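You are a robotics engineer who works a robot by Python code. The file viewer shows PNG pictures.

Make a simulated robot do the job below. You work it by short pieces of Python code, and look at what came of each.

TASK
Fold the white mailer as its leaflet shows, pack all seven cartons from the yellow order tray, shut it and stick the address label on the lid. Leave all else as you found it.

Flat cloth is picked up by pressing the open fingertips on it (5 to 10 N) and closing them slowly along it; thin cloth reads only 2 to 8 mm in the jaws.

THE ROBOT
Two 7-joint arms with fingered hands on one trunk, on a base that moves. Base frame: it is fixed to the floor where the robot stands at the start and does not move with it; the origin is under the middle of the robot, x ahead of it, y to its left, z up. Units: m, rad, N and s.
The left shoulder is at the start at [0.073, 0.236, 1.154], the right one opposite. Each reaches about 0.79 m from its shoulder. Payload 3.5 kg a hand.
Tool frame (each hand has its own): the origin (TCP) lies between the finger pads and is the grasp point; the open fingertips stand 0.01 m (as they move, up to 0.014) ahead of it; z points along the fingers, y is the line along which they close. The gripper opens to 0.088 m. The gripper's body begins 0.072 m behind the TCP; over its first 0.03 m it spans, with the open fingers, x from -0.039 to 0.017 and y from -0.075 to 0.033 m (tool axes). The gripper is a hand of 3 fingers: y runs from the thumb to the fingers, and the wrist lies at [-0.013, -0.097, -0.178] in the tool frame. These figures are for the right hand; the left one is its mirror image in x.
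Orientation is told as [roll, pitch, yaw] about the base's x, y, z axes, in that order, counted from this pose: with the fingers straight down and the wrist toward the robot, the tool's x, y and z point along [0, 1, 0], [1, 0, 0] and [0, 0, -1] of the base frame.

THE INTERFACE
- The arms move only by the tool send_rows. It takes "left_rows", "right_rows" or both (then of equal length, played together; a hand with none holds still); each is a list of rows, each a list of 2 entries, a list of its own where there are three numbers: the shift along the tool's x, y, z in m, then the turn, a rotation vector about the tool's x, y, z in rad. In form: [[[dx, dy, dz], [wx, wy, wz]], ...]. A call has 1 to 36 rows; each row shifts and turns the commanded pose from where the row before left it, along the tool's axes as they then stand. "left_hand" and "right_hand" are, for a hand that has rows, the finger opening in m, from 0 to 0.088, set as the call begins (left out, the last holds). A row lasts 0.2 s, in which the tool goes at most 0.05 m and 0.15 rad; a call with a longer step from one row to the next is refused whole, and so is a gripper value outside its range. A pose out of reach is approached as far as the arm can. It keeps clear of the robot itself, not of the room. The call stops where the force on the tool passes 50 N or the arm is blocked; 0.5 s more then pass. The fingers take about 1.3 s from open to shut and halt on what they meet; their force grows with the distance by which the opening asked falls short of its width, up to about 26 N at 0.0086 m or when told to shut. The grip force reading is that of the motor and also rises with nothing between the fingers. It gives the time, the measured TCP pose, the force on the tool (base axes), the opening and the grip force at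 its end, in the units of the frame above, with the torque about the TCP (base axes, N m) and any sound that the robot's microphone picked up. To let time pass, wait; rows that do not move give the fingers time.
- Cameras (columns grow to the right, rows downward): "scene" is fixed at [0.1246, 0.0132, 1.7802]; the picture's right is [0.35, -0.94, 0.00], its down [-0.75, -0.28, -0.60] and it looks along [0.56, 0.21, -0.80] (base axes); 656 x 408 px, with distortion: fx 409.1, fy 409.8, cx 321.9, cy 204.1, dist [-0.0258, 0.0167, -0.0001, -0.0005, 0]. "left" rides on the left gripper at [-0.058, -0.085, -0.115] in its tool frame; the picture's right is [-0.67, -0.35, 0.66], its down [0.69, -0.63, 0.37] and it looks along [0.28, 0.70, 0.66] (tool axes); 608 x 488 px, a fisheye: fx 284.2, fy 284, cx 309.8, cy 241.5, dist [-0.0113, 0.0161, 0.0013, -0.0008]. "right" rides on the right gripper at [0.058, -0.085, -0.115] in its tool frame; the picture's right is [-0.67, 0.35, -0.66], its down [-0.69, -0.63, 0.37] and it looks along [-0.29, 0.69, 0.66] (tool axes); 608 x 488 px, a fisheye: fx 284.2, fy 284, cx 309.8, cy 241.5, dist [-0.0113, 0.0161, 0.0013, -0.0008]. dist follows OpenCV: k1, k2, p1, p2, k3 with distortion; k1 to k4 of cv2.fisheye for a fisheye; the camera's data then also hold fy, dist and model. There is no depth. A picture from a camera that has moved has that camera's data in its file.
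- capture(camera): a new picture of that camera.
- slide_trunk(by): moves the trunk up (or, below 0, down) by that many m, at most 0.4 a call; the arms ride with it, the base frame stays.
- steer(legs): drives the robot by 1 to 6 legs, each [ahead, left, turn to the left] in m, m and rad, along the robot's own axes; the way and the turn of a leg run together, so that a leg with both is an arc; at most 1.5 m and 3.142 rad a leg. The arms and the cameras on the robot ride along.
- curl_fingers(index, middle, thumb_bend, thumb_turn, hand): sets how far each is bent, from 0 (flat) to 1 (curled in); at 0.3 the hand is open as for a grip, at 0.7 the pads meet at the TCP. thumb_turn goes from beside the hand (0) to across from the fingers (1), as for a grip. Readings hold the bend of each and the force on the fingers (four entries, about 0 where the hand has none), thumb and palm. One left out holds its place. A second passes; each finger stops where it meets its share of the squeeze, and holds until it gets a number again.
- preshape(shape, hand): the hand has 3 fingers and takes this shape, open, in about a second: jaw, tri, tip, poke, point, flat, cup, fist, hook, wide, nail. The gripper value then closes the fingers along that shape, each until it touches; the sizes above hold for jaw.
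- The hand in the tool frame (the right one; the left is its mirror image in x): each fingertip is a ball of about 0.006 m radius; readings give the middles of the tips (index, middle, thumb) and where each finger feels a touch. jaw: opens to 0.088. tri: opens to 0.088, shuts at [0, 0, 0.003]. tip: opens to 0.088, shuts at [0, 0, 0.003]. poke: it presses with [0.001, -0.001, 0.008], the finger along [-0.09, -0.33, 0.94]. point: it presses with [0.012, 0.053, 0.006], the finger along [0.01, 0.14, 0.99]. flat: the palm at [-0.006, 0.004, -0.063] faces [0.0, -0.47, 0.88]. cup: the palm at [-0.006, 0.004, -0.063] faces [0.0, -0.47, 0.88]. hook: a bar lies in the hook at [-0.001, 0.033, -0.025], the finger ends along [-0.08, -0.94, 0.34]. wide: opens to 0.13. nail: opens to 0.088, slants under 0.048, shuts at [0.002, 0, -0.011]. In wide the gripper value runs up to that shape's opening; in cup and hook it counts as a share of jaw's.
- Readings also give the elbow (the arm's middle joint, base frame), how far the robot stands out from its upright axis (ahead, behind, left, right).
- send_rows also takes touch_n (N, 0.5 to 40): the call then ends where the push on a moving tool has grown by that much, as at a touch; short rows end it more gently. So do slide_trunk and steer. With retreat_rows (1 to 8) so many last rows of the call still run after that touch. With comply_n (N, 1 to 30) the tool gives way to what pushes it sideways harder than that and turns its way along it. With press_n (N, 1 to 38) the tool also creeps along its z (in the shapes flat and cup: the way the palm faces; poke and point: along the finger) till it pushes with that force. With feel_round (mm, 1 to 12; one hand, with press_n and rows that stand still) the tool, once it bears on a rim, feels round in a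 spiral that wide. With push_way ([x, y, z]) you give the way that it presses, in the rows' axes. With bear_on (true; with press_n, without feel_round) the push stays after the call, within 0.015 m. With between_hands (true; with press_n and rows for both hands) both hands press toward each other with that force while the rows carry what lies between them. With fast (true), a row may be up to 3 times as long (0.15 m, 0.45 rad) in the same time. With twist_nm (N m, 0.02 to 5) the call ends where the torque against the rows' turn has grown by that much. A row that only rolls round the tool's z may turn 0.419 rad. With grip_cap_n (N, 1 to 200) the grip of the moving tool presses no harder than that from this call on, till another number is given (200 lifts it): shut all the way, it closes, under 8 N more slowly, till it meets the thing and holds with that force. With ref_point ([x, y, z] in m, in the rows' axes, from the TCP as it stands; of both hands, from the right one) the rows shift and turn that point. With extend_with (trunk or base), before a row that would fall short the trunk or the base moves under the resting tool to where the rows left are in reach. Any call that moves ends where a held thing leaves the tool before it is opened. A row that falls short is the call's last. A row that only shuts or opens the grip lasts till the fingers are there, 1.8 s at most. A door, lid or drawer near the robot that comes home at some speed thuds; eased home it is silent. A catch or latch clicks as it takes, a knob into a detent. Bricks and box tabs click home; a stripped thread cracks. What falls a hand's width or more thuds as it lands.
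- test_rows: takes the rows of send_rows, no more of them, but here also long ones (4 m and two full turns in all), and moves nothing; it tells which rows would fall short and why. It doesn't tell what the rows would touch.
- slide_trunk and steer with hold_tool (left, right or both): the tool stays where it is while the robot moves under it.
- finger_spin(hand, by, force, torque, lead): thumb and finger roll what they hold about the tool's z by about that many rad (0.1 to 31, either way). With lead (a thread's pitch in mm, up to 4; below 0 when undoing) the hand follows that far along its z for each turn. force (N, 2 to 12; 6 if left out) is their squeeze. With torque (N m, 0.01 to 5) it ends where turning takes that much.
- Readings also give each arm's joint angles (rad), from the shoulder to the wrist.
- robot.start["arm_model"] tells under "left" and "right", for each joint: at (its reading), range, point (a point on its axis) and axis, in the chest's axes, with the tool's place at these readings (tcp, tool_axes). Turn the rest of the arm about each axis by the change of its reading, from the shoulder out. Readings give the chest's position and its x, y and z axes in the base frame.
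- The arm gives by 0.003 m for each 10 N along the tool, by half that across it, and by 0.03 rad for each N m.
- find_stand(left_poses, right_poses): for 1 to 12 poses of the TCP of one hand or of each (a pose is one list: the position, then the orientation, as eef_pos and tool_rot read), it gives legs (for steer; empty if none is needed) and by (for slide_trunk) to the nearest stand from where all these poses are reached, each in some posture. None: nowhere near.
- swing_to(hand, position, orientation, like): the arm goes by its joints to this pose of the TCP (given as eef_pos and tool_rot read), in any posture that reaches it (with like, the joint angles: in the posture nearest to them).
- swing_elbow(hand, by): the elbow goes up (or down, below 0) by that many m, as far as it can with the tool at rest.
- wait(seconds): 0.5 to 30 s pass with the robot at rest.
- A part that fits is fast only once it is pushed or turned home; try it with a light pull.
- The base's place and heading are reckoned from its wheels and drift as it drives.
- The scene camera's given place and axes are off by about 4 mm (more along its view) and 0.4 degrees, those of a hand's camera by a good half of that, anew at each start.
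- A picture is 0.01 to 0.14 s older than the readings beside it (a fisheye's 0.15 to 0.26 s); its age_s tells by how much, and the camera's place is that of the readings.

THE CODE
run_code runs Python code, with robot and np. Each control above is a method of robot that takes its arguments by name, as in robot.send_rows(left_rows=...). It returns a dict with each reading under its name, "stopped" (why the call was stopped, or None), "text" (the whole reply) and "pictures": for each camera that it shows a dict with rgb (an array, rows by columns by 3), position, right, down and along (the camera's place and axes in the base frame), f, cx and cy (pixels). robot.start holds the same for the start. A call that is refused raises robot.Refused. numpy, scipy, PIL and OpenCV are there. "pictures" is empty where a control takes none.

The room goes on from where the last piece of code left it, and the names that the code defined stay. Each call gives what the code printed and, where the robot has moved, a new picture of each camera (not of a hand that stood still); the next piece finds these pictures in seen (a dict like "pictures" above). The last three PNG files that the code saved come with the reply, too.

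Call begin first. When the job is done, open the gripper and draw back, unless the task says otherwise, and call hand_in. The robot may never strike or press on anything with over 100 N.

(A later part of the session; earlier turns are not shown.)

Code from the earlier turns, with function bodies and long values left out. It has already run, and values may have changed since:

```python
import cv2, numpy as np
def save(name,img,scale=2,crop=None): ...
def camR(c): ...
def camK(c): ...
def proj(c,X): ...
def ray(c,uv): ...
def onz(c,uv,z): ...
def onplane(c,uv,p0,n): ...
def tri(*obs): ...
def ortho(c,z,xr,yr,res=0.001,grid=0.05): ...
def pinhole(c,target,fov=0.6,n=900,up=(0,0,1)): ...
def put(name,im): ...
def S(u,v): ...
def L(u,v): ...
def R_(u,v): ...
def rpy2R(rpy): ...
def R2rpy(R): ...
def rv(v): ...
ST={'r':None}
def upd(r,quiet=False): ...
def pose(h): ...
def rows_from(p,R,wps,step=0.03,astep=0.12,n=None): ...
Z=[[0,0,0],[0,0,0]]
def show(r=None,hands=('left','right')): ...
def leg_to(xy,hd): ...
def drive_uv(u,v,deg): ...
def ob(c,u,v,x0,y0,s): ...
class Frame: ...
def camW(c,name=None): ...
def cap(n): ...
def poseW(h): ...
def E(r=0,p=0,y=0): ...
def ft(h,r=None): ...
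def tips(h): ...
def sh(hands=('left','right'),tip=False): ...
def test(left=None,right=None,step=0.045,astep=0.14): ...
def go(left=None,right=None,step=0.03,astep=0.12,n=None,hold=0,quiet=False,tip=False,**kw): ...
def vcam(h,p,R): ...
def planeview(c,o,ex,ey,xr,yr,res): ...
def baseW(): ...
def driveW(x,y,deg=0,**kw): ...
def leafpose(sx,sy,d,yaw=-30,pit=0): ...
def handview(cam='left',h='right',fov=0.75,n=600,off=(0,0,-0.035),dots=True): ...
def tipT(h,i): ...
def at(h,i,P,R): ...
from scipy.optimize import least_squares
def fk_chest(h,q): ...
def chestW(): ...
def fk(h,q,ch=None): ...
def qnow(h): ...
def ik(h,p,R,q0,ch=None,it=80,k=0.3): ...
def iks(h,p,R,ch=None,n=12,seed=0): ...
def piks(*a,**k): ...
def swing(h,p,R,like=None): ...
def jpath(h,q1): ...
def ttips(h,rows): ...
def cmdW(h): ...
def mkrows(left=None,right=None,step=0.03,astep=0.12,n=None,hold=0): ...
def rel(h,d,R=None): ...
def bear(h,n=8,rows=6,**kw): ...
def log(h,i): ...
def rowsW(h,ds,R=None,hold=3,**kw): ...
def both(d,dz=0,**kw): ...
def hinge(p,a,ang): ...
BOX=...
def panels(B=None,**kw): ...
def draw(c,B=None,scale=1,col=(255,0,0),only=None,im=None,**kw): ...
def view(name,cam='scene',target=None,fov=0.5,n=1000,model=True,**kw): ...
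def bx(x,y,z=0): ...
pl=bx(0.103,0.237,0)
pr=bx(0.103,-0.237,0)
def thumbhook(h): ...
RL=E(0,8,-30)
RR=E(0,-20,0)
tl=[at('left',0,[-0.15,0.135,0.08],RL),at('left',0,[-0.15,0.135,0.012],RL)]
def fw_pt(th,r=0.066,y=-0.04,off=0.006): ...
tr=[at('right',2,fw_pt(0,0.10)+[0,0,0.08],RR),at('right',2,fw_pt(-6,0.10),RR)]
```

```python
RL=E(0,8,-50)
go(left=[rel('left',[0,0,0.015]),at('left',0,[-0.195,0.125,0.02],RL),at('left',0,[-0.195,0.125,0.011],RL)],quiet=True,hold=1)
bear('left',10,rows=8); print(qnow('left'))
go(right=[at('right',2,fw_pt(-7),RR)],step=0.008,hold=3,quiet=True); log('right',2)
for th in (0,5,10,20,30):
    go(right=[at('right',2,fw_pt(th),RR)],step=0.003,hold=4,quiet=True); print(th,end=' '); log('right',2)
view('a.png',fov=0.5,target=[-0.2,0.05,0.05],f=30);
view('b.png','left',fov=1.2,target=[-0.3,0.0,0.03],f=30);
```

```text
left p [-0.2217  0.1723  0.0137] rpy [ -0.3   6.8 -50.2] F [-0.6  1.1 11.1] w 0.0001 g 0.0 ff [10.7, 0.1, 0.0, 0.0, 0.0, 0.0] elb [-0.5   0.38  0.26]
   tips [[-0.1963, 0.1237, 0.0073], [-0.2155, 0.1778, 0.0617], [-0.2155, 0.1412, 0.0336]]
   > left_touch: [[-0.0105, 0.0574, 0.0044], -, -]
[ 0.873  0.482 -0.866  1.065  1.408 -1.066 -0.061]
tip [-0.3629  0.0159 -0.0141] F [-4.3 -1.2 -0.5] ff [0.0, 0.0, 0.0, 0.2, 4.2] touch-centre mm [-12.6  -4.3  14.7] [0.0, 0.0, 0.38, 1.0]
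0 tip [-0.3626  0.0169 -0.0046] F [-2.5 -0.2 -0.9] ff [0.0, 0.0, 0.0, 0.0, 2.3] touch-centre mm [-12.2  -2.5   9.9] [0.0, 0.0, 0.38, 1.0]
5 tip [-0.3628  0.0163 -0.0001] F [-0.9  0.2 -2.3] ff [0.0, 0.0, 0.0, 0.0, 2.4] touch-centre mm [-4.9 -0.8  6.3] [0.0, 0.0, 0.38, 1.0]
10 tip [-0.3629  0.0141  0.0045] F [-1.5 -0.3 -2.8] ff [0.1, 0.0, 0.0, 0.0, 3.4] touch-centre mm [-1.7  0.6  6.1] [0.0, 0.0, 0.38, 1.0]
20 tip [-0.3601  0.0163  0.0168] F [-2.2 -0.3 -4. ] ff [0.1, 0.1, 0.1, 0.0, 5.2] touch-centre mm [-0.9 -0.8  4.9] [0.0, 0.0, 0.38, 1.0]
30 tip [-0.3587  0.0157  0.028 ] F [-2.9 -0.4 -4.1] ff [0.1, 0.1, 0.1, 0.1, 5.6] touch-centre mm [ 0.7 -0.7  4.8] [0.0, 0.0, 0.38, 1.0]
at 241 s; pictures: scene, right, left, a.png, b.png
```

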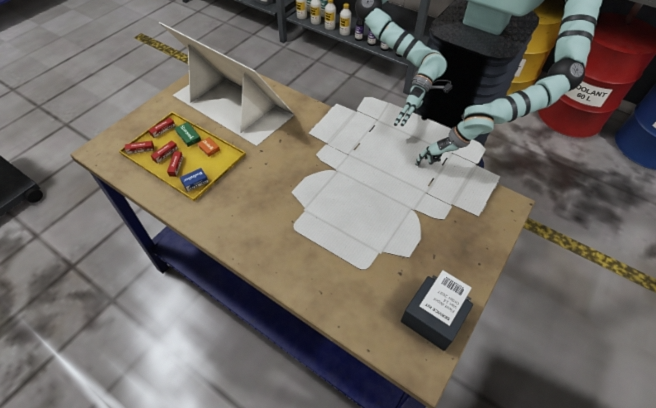

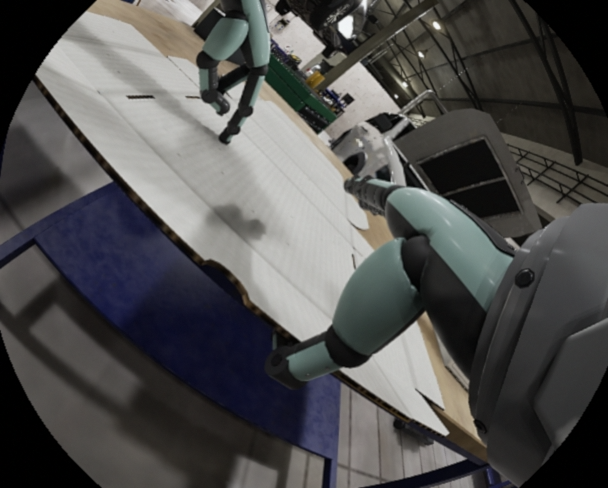

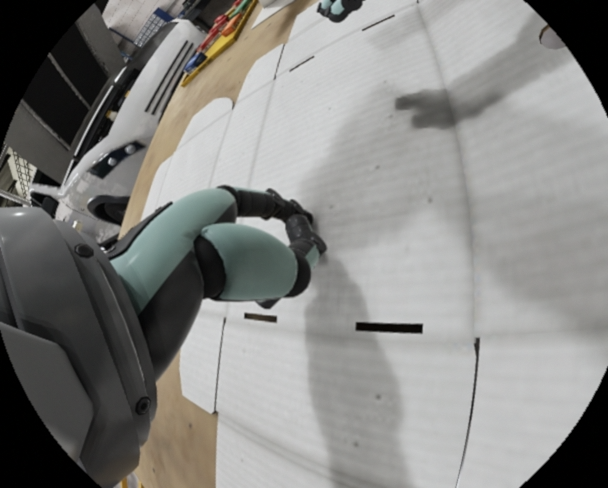

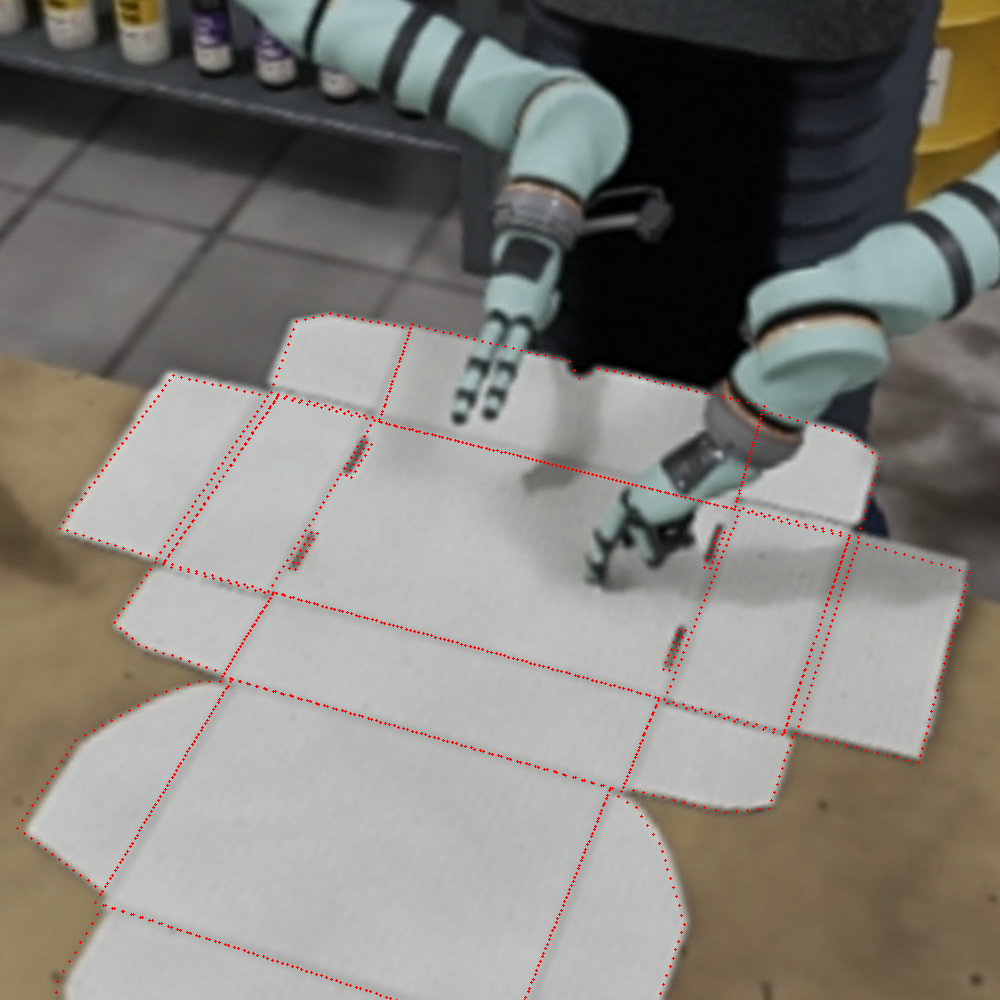

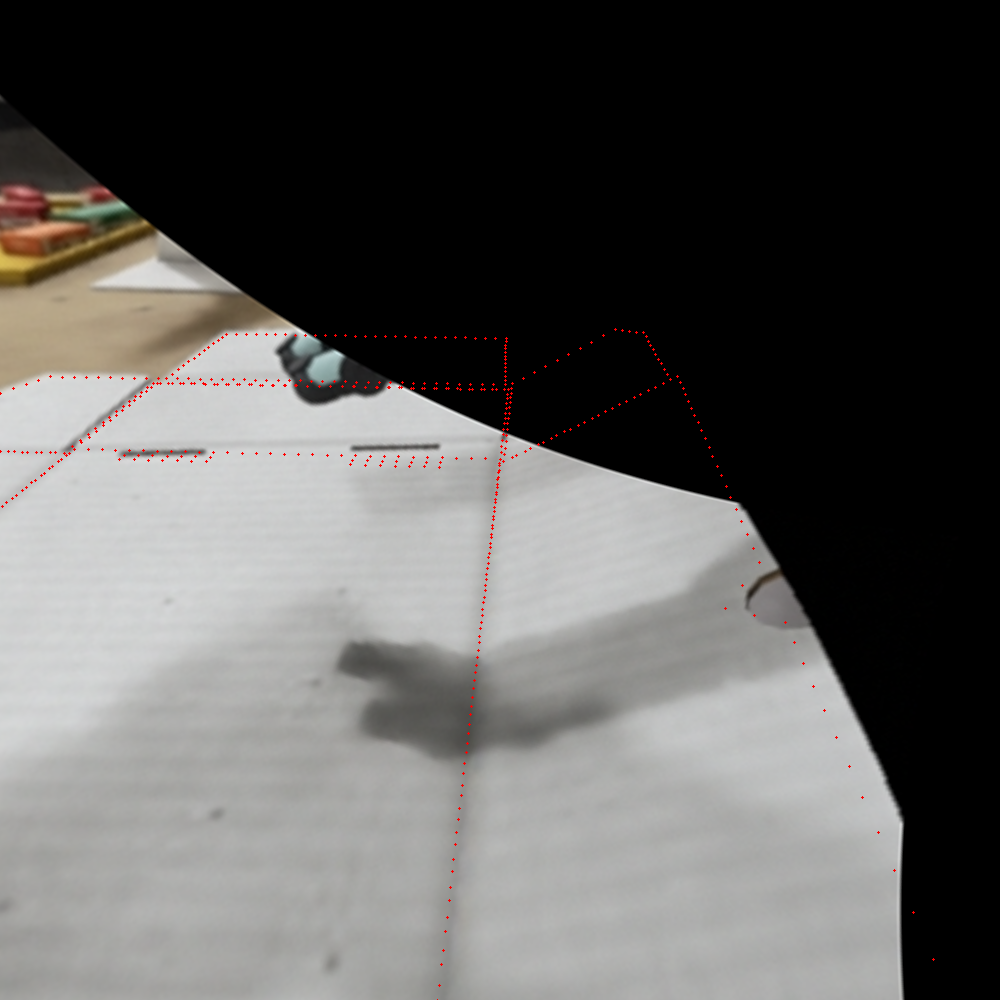

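```python
sh(['left'],True)
for th in (24,18,12,6,0):
    go(right=[at('right',2,fw_pt(th,0.068),RR)],step=0.003,hold=4,quiet=True); print(th,end=' '); log('right',2)
bear('left',16,rows=8)
go(right=[at('right',2,fw_pt(0,0.07,0.025),RR)],step=0.01,hold=2,quiet=True)
for th in (30,45,60):
    go(right=[at('right',2,fw_pt(t,0.069,0.025),RR) for t in (th-15,th-7,th)],step=0.004,hold=4,quiet=True); print(th,end=' '); log('right',2); print('     left',ft('left').round(1),tips('left')[0])
view('a.png',fov=0.5,target=[-0.2,0.05,0.05],f=60);
```

```text
left p [-0.2196  0.1718  0.0184] rpy [ -0.4   6.8 -49.9] F [ 2.4  0.7 10.5] w 0.0001 g 0.0 ff [10.9, 0.0, 0.0, 0.0, 0.1, 0.1] elb [-0.5   0.38  0.27]
   tips [[-0.1952, 0.1244, 0.012], [-0.2134, 0.1774, 0.0664], [-0.2132, 0.1407, 0.0384]]
   > left_touch: [[-0.0157, 0.0572, 0.0035], -, -]
   > right_touch: [-, -, [-0.0005, -0.0287, -0.0139]]
24 tip [-0.3607  0.0177  0.0214] F [-0.2  0.1 -3.4] ff [0.0, 0.0, 0.0, 0.0, 3.7] touch-centre mm [ 1.  -0.7  4.8] [0.0, 0.0, 0.38, 1.0]
18 tip [-0.362   0.0167  0.0155] F [-0.   1.1 -3.3] ff [0.1, 0.0, 0.0, 0.1, 3.3] touch-centre mm [0.6 0.8 5.1] [0.0, 0.0, 0.38, 1.0]
12 tip [-0.3627  0.0168  0.0108] F [ 0.3  0.2 -1.9] ff [0.0, 0.0, 0.0, 0.0, 1.9] touch-centre mm [-0.  -1.5  4.1] [0.0, 0.0, 0.38, 1.0]
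6 tip [-0.3647  0.0142  0.0014] F [-0.1  0.3 -0.3] ff [0.1, 0.0, 0.0, 0.1, 0.5] touch-centre mm [-2.   0.2  5.4] [0.0, 0.0, 0.38, 1.0]
0 tip [-0.3648  0.0171 -0.005 ] F [-0.4 -0.1  0.2] ff [0.1, 0.0, 0.0, 0.0, 0.4] touch-centre mm [-11.1  -3.1  12.2] [0.0, 0.0, 0.38, 1.0]
left p [-0.2205  0.1701  0.0125] rpy [ -0.4   6.2 -50.2] F [-1.1  0.8 15.5] w 0.0807 g 0.0 ff [16.0, 0.0, 0.0, 0.0, 0.0, 0.0] elb [-0.5   0.38  0.26]
   tips [[-0.1958, 0.124, 0.007], [-0.2146, 0.1761, 0.0605], [-0.2144, 0.1392, 0.0327]]
   > left_touch: [[-0.0108, 0.0563, 0.0044], -, -]
   > right_touch: [-, -, [-0.0028, -0.0359, -0.0264]]
30 tip [-0.3613  0.0819  0.0264] F [-0.4 -0.2 -5.4] ff [0.1, 0.0, 0.0, 0.1, 5.1] touch-centre mm [ 2.4 -1.   5. ] [0.0, 0.0, 0.38, 1.0]
     left [-3.  2. 16.] [-0.1958  0.1246  0.0075]
45 tip [-0.3485  0.0796  0.0426] F [-2.2 -1.5 -5.6] ff [0.0, 0.0, 0.1, 0.0, 5.1] touch-centre mm [ 3.9 -0.2  4. ] [0.0, 0.0, 0.38, 1.0]
     left [-0.6  2.2 16.5] [-0.1948  0.1222  0.0051]
60 tip [-0.3354  0.0801  0.0567] F [-3.4 -0.2 -3.5] ff [0.0, 0.0, 0.1, 0.1, 4.6] touch-centre mm [ 4.1 -0.   3.1] [0.0, 0.0, 0.38, 1.0]
     left [ 1.8 -0.1 15.6] [-0.1938  0.1223  0.0065]
at 262 s; pictures: scene, right, left, a.png
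```

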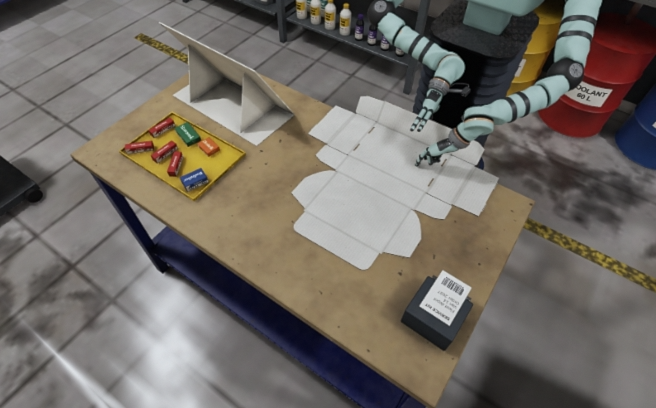

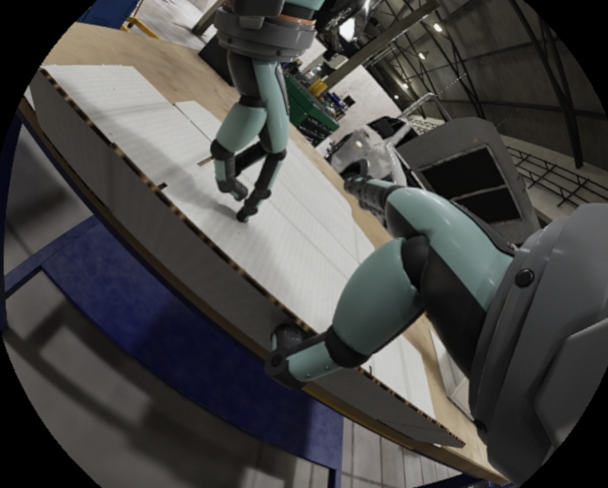

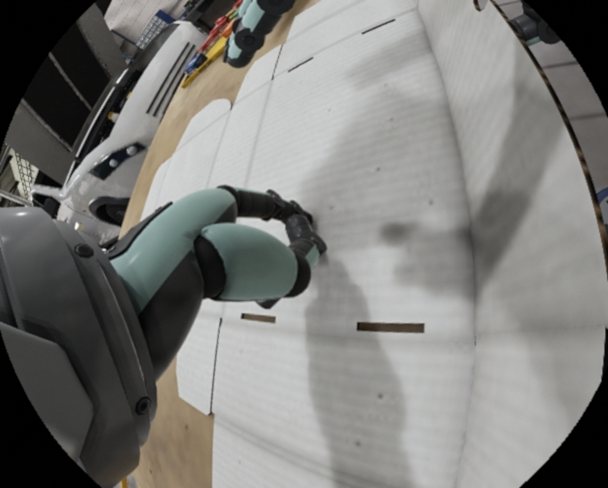

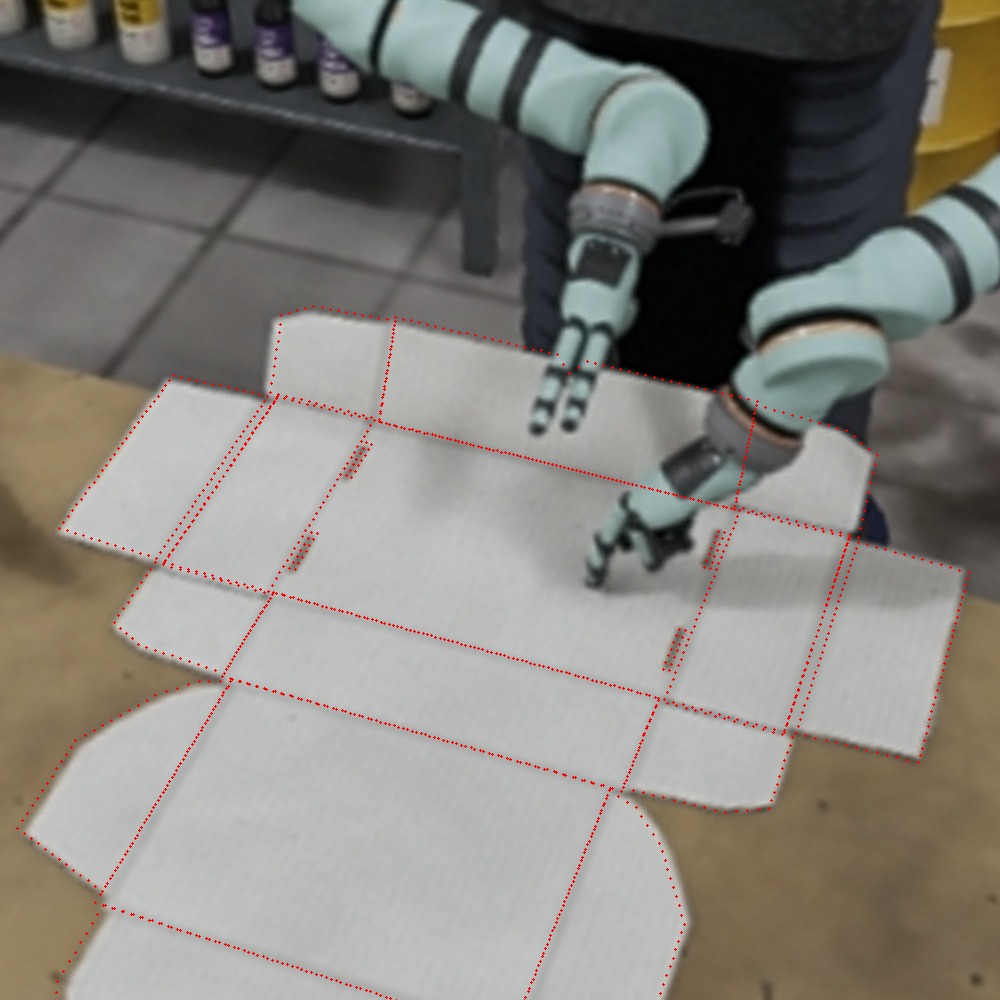

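```python
for th in (75,90,105,116):
    go(right=[at('right',2,fw_pt(t,0.069,0.025,0.0045),RR) for t in (th-7,th)],step=0.004,hold=4,quiet=True); print(th,end=' '); log('right',2); print('     left',ft('left').round(1),tips('left')[0],ST['r']['left_finger forces'])
for th in (105,98,92,86,75):
    go(right=[at('right',2,fw_pt(th,0.069,0.025,0.006),RR)],step=0.004,hold=3,quiet=True); print(th,end=' '); log('right',2)
view('a.png',fov=0.5,target=[-0.2,0.05,0.05],f=90);
view('b.png','left',fov=1.3,target=[-0.25,0.05,0.03],f=90);
```

```text
75 tip [-0.3163  0.0803  0.0671] F [-3.7  0.  -2.6] ff [0.0, 0.1, 0.0, 0.0, 4.1] touch-centre mm [ 4.2 -1.1  2.2] [0.0, 0.0, 0.38, 1.0]
     left [ 2.9 -1.1 15.5] [-0.1944  0.1214  0.0061] [15.5, 0.1, 0.1, 0.0, 0.1, 0.1]
90 tip [-0.3012  0.0809  0.07  ] F [-4.4 -0.3 -1.1] ff [0.1, 0.0, 0.0, 0.0, 3.6] touch-centre mm [ 5.8 -2.6 -4.8] [0.0, 0.0, 0.38, 1.0]
     left [ 2.9 -0.4 15.7] [-0.1941  0.1218  0.0064] [15.3, 0.0, 0.0, 0.1, 0.0, 0.0]
105 tip [-0.2816  0.0815  0.0712] F [-4.2 -0.2 -0.4] ff [0.0, 0.1, 0.1, 0.0, 3.6] touch-centre mm [ 5.2 -2.3 -6.3] [0.0, 0.0, 0.38, 1.0]
     left [ 2.5 -1.1 14.5] [-0.1942  0.1221  0.0063] [15.0, 0.0, 0.1, 0.0, 0.0, 0.1]
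116 tip [-0.2691  0.0818  0.0665] F [-4.1  0.2  0.3] ff [0.1, 0.1, 0.0, 0.0, 3.5] touch-centre mm [ 5.7 -2.1 -6.4] [0.0, 0.0, 0.38, 1.0]
     left [ 3.2  0.8 16.1] [-0.1958  0.1225  0.0072] [15.6, 0.0, 0.0, 0.0, 0.0, 0.0]
105 tip [-0.2823  0.0812  0.0674] F [-1.4  0.   1.3] ff [0.0, 0.0, 0.0, 0.0, 2.1] touch-centre mm [ 5.1 -3.4 -5.8] [0.0, 0.0, 0.38, 1.0]
98 tip [-0.2925  0.0805  0.0698] F [-1.3 -0.3  0.2] ff [0.0, 0.1, 0.1, 0.0, 1.2] touch-centre mm [ 5.3 -1.8 -5.6] [0.0, 0.0, 0.38, 1.0]
92 tip [-0.2973  0.0796  0.0699] F [-0.9  0.1  0.1] ff [0.1, 0.0, 0.0, 0.0, 0.9] touch-centre mm [ 6.4  0.2 -4.1] [0.0, 0.0, 0.38, 1.0]
86 tip [-0.3064  0.0811  0.0687] F [-0.8  0.5 -0.1] ff [0.1, 0.1, 0.0, 0.1, 0.4] touch-centre mm [ 6.3 -0.  -0.4] [0.0, 0.0, 0.38, 1.0]
75 tip [-0.3194  0.079   0.0668] F [-0.3  0.1 -0. ] ff [0.0, 0.0, 0.1, 0.0, 0.0] touch-centre mm None [0.0, 0.0, 0.38, 1.0]
at 279 s; pictures: scene, right, a.png, b.png
```

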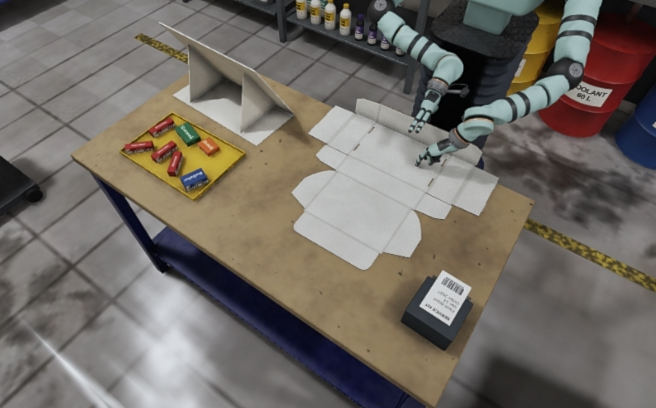

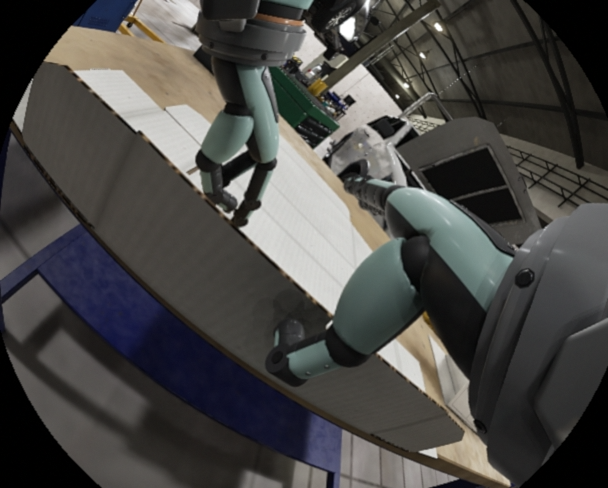

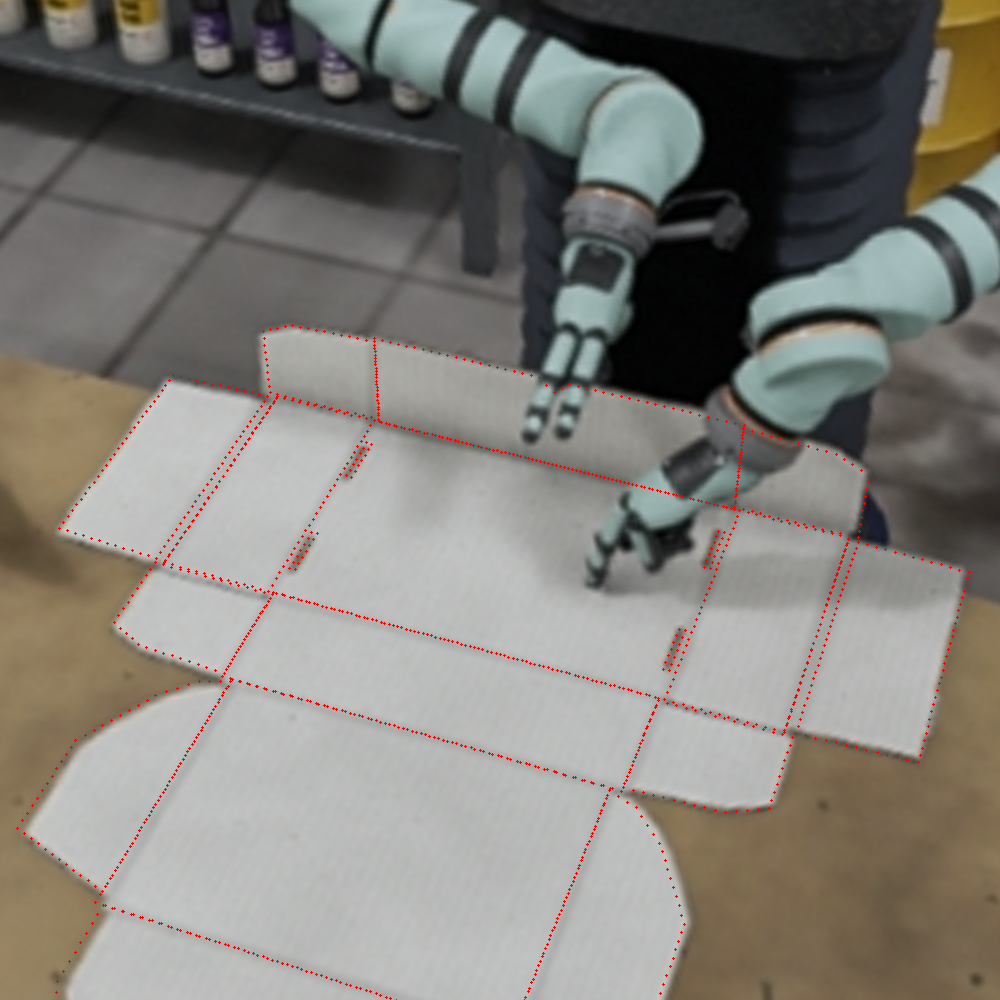

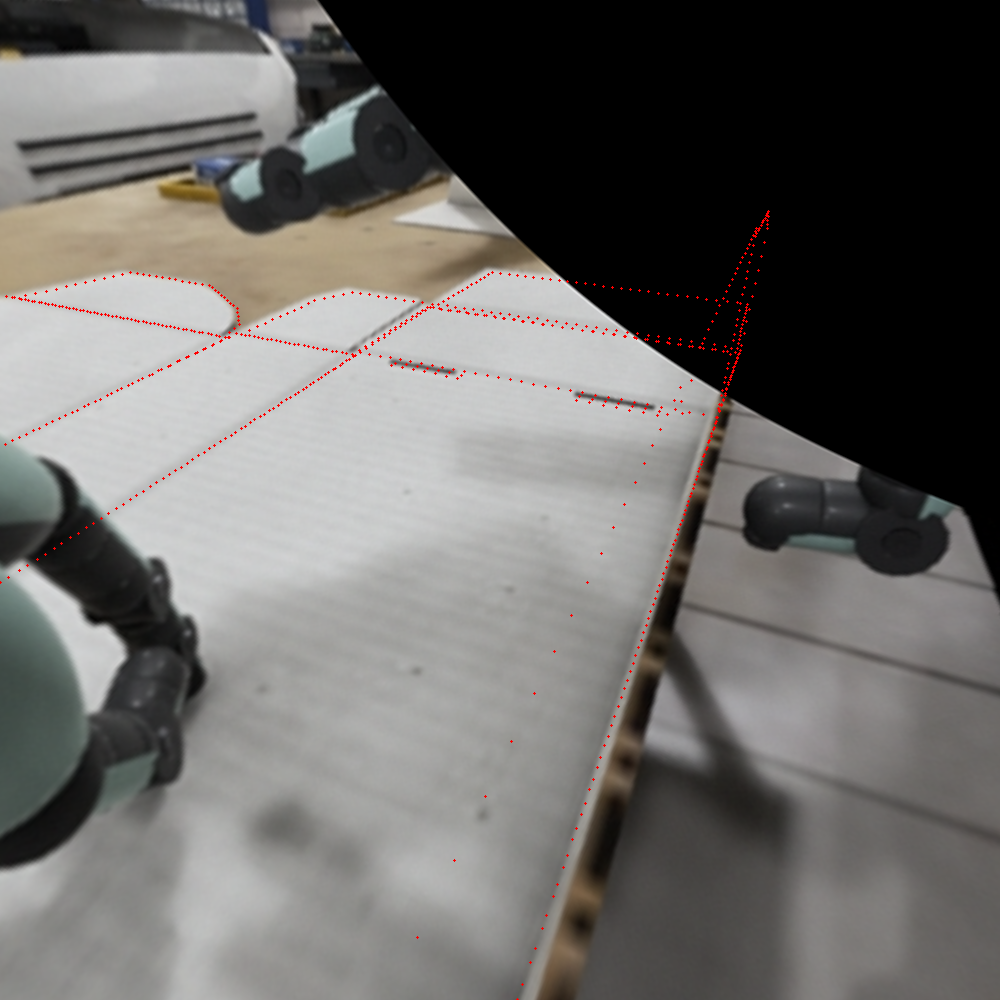

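```python
go(left=[rel('left',[0,0,0.02]),at('left',0,[-0.16,0.125,0.02],RL),at('left',0,[-0.16,0.125,0.011],RL)],quiet=True,hold=1)
bear('left',15,rows=8)
go(right=[at('right',2,fw_pt(t,0.069,0.02,0.006),RR) for t in (85,95,105,115,121,127)],step=0.005,hold=8,quiet=True); log('right',2)
view('b.png','left',fov=1.3,target=[-0.25,0.05,0.03],f=127);
go(right=[at('right',2,fw_pt(t,0.069,0.02,0.006),RR) for t in (115,105,95,85,70)],step=0.006,hold=4,quiet=True); log('right',2)
view('a.png',fov=0.5,target=[-0.2,0.05,0.05],f=90);
view('c.png','left',fov=1.3,target=[-0.25,0.05,0.03],f=90);
```

```text
left p [-0.1842  0.1707  0.0138] rpy [ -0.5   6.2 -50.3] F [-3.5  3.3 14.9] w 0.0 g 0.1 ff [14.8, 0.1, 0.0, 0.0, 0.0, 0.0] elb [-0.48  0.33  0.28]
   tips [[-0.1601, 0.1223, 0.008], [-0.1782, 0.1767, 0.0618], [-0.1781, 0.1398, 0.034]]
   > left_touch: [[-0.0116, 0.0575, 0.0035], -, -]
tip [-0.2611  0.0767  0.0592] F [-3.7  0.2  1.5] ff [0.1, 0.1, 0.0, 0.0, 3.8] touch-centre mm [ 5.7 -2.1 -6.6] [0.0, 0.0, 0.38, 1.0]
tip [-0.3223  0.0729  0.0646] F [-0.1 -0.1  0. ] ff [0.0, 0.0, 0.0, 0.1, 0.1] touch-centre mm None [0.0, 0.0, 0.38, 1.0]
at 292 s; pictures: scene, right, left, b.png, a.png, c.png
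```

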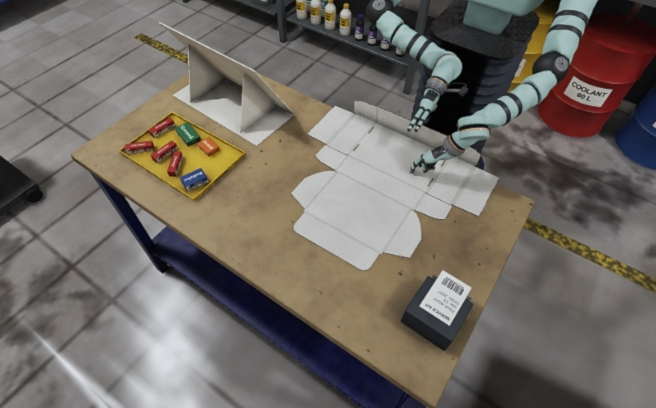

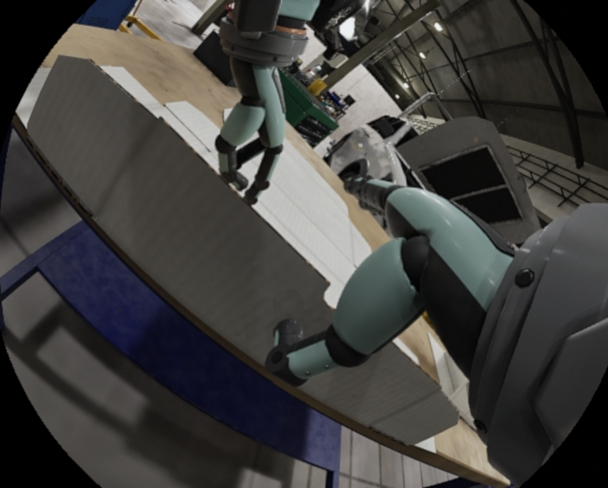

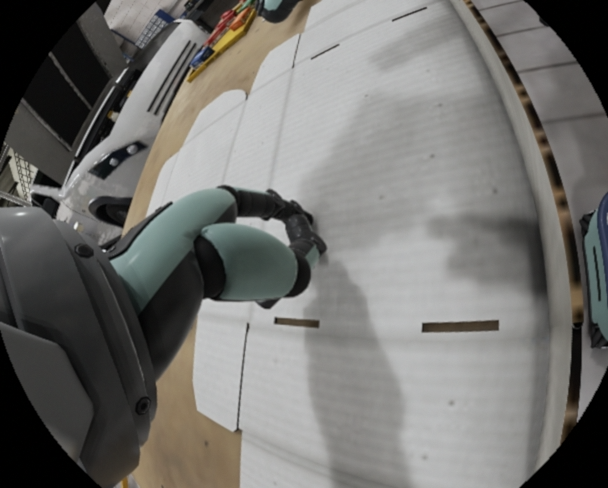

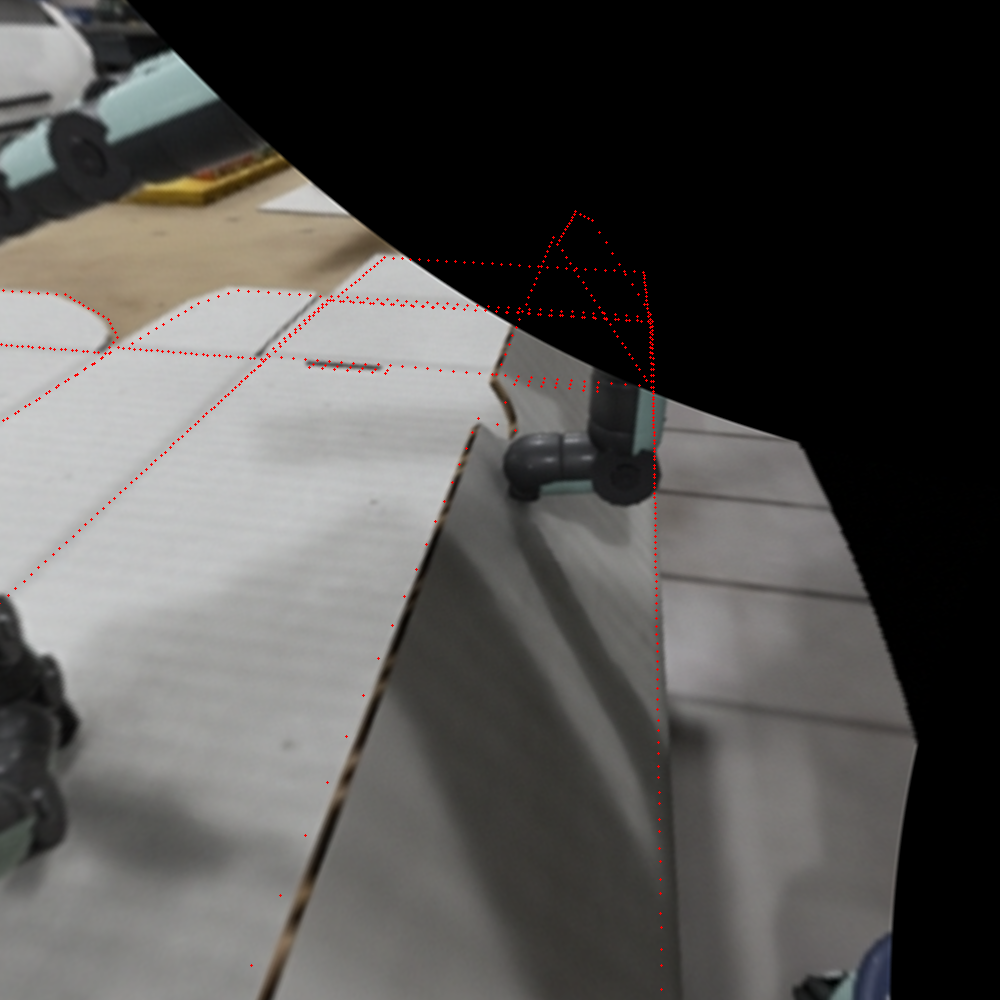

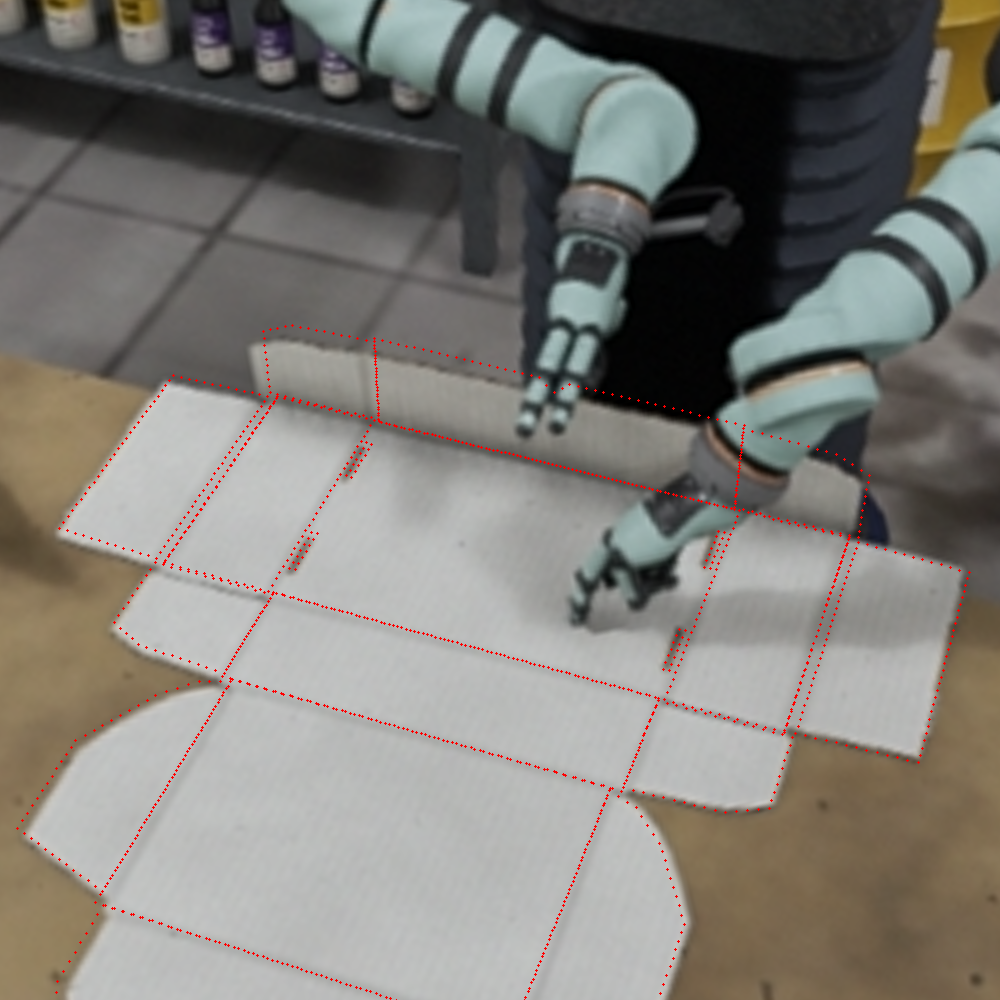

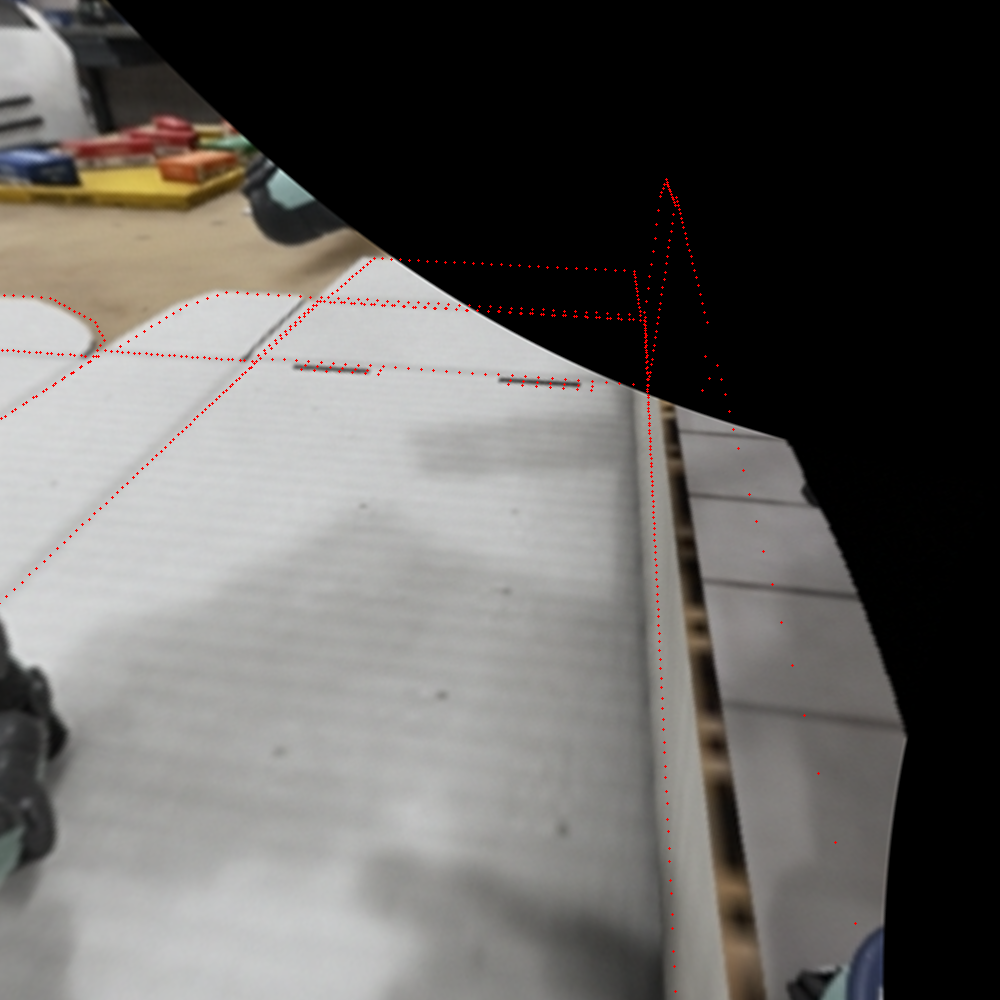

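```python
lib7=r'''
from scipy.optimize import minimize
from scipy.ndimage import map_coordinates, gaussian_filter
def whiteness(c):
    f=c['rgb'].astype(float); mx=f.max(2); mn=f.min(2)
    return f[...,2]-1.0*(mx-mn)
def mpts(B,sel,ds=0.008):
    Pn=panels(B); A=[];D=[]
    for n,edges in sel.items():
        P=Pn[n][0]
        for i in (edges if edges is not None else range(len(P))):
            a,b=P[i],P[(i+1)%len(P)]; k=max(1,int(round(np.linalg.norm(a-b)/ds)))
            t=(np.arange(k)+.5)/k; A.append(a+(b-a)*t[:,None]); D.append(np.tile((b-a)/np.linalg.norm(b-a),(k,1)))
    return np.vstack(A),np.vstack(D)
def escore(cams,G,B,sel):
    A,D=mpts(B,sel); s=0
    for c,(gx,gy) in zip(cams,G):
        u=proj(c,A); d=proj(c,A+1e-3*D)-u; d/=np.linalg.norm(d,axis=1)[:,None]+1e-9
        co=[u[:,1],u[:,0]]
        g=np.abs(map_coordinates(gx,co,order=1)*d[:,1]-map_coordinates(gy,co,order=1)*d[:,0])
        s+=np.sqrt(g).mean()
    return s
def grads(cams,sig):
    out=[]
    for c in cams:
        w=whiteness(c); out.append((gaussian_filter(w,sig,order=(0,1))*sig,gaussian_filter(w,sig,order=(1,0))*sig))
    return out
def efit(cams,names,sel,B=None,sigs=(3,1.5,0.8),apply=True):
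    B=dict(B or BOX); sc=np.array([0.003 if n in 'xyz' else (0.7 if n in ('yaw','pitch','roll') else 3) for n in names])
    x=np.array([B[n] for n in names],float)
    for sg in sigs:
        G=grads(cams,sg); f=lambda v:-escore(cams,G,{**B,**dict(zip(names,v*sc))},sel)
        x0=x/sc; r=minimize(f,x0,method='Nelder-Mead',options=dict(initial_simplex=np.vstack([x0,x0+np.eye(len(x0))*sg/2]),xatol=0.03,fatol=1e-3,maxfev=250)); x=r.x*sc
    res={n:round(float(v),4) for n,v in zip(names,x)}; print(res,'score',round(-r.fun,2))
    if apply: BOX.update(res)
    return res
def scan(cams,name,rng,sel,sg=1.0):
    G=grads(cams,sg); s=np.array([escore(cams,G,{**BOX,name:v},sel) for v in rng])
    pk=[i for i in range(1,len(s)-1) if s[i]>=s[i-1] and s[i]>=s[i+1]]; pk=sorted(pk,key=lambda i:-s[i])[:3]
    print(name,[(round(float(rng[i]),3),round(s[i],2)) for i in pk])
def pfit(names,obs,apply=True):
    # obs: (cam,panel,i,uv) corner  or (cam,panel,(i,),uv) point on edge i
    def f(v):
        Pn=panels({**BOX,**dict(zip(names,v))}); r=[]
        for c,n,i,uv in obs:
            P=Pn[n][0]
            if isinstance(i,tuple):
                a,b=P[i[0]],P[(i[0]+1)%len(P)]; nn=np.cross(a-c['position'],b-c['position']); nn/=np.linalg.norm(nn); r.append(ray(c,uv)@nn*c['f'])
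            else: r+=list(proj(c,P[i])-uv)
        return np.array(r)
    r=least_squares(f,[BOX[n] for n in names],x_scale=[0.001 if n in 'xyz' else 1 for n in names])
    res={n:round(float(v),4) for n,v in zip(names,r.x)}; print(res,'res',r.fun.round(1))
    if apply: BOX.update(res)
    return res
'''
open('lib7.py','w').write(lib7); exec(lib7)
c=cap('scene'); BOX['f']=98
FLAT={'il':[0,1,2],'ir':[0,1,2],'ebl':[1,2,3],'ebr':[1,2,3],'dl':[2,3,4],'dr':[2,3,4]}
efit([c],['x','y','yaw'],FLAT)
FS={'f':[1,4],'efl':[2,3],'efr':[1,2,3]}
scan([c],'f',np.arange(80,115,0.5),FS); scan([cap('right')],'f',np.arange(80,115,0.5),FS)
upd(robot.wait(seconds=20)); c=cap('scene')
scan([c],'f',np.arange(80,115,0.5),FS); scan([cap('right')],'f',np.arange(80,115,0.5),FS)
view('a.png',c,fov=0.5,target=[-0.2,0.05,0.05]);
```

```text
{'x': -0.2017, 'y': 0.0535, 'yaw': 1.2022} score 6.11
f [(99.5, np.float64(4.33)), (112.5, np.float64(1.69)), (113.5, np.float64(1.65))]
f [(100.0, np.float64(3.9)), (111.5, np.float64(1.96)), (89.5, np.float64(0.98))]
f [(99.5, np.float64(4.36)), (112.5, np.float64(1.66)), (113.5, np.float64(1.66))]
f [(100.0, np.float64(3.8)), (104.0, np.float64(2.4)), (112.0, np.float64(1.83))]
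at 312 s; pictures: scene, a.png
```

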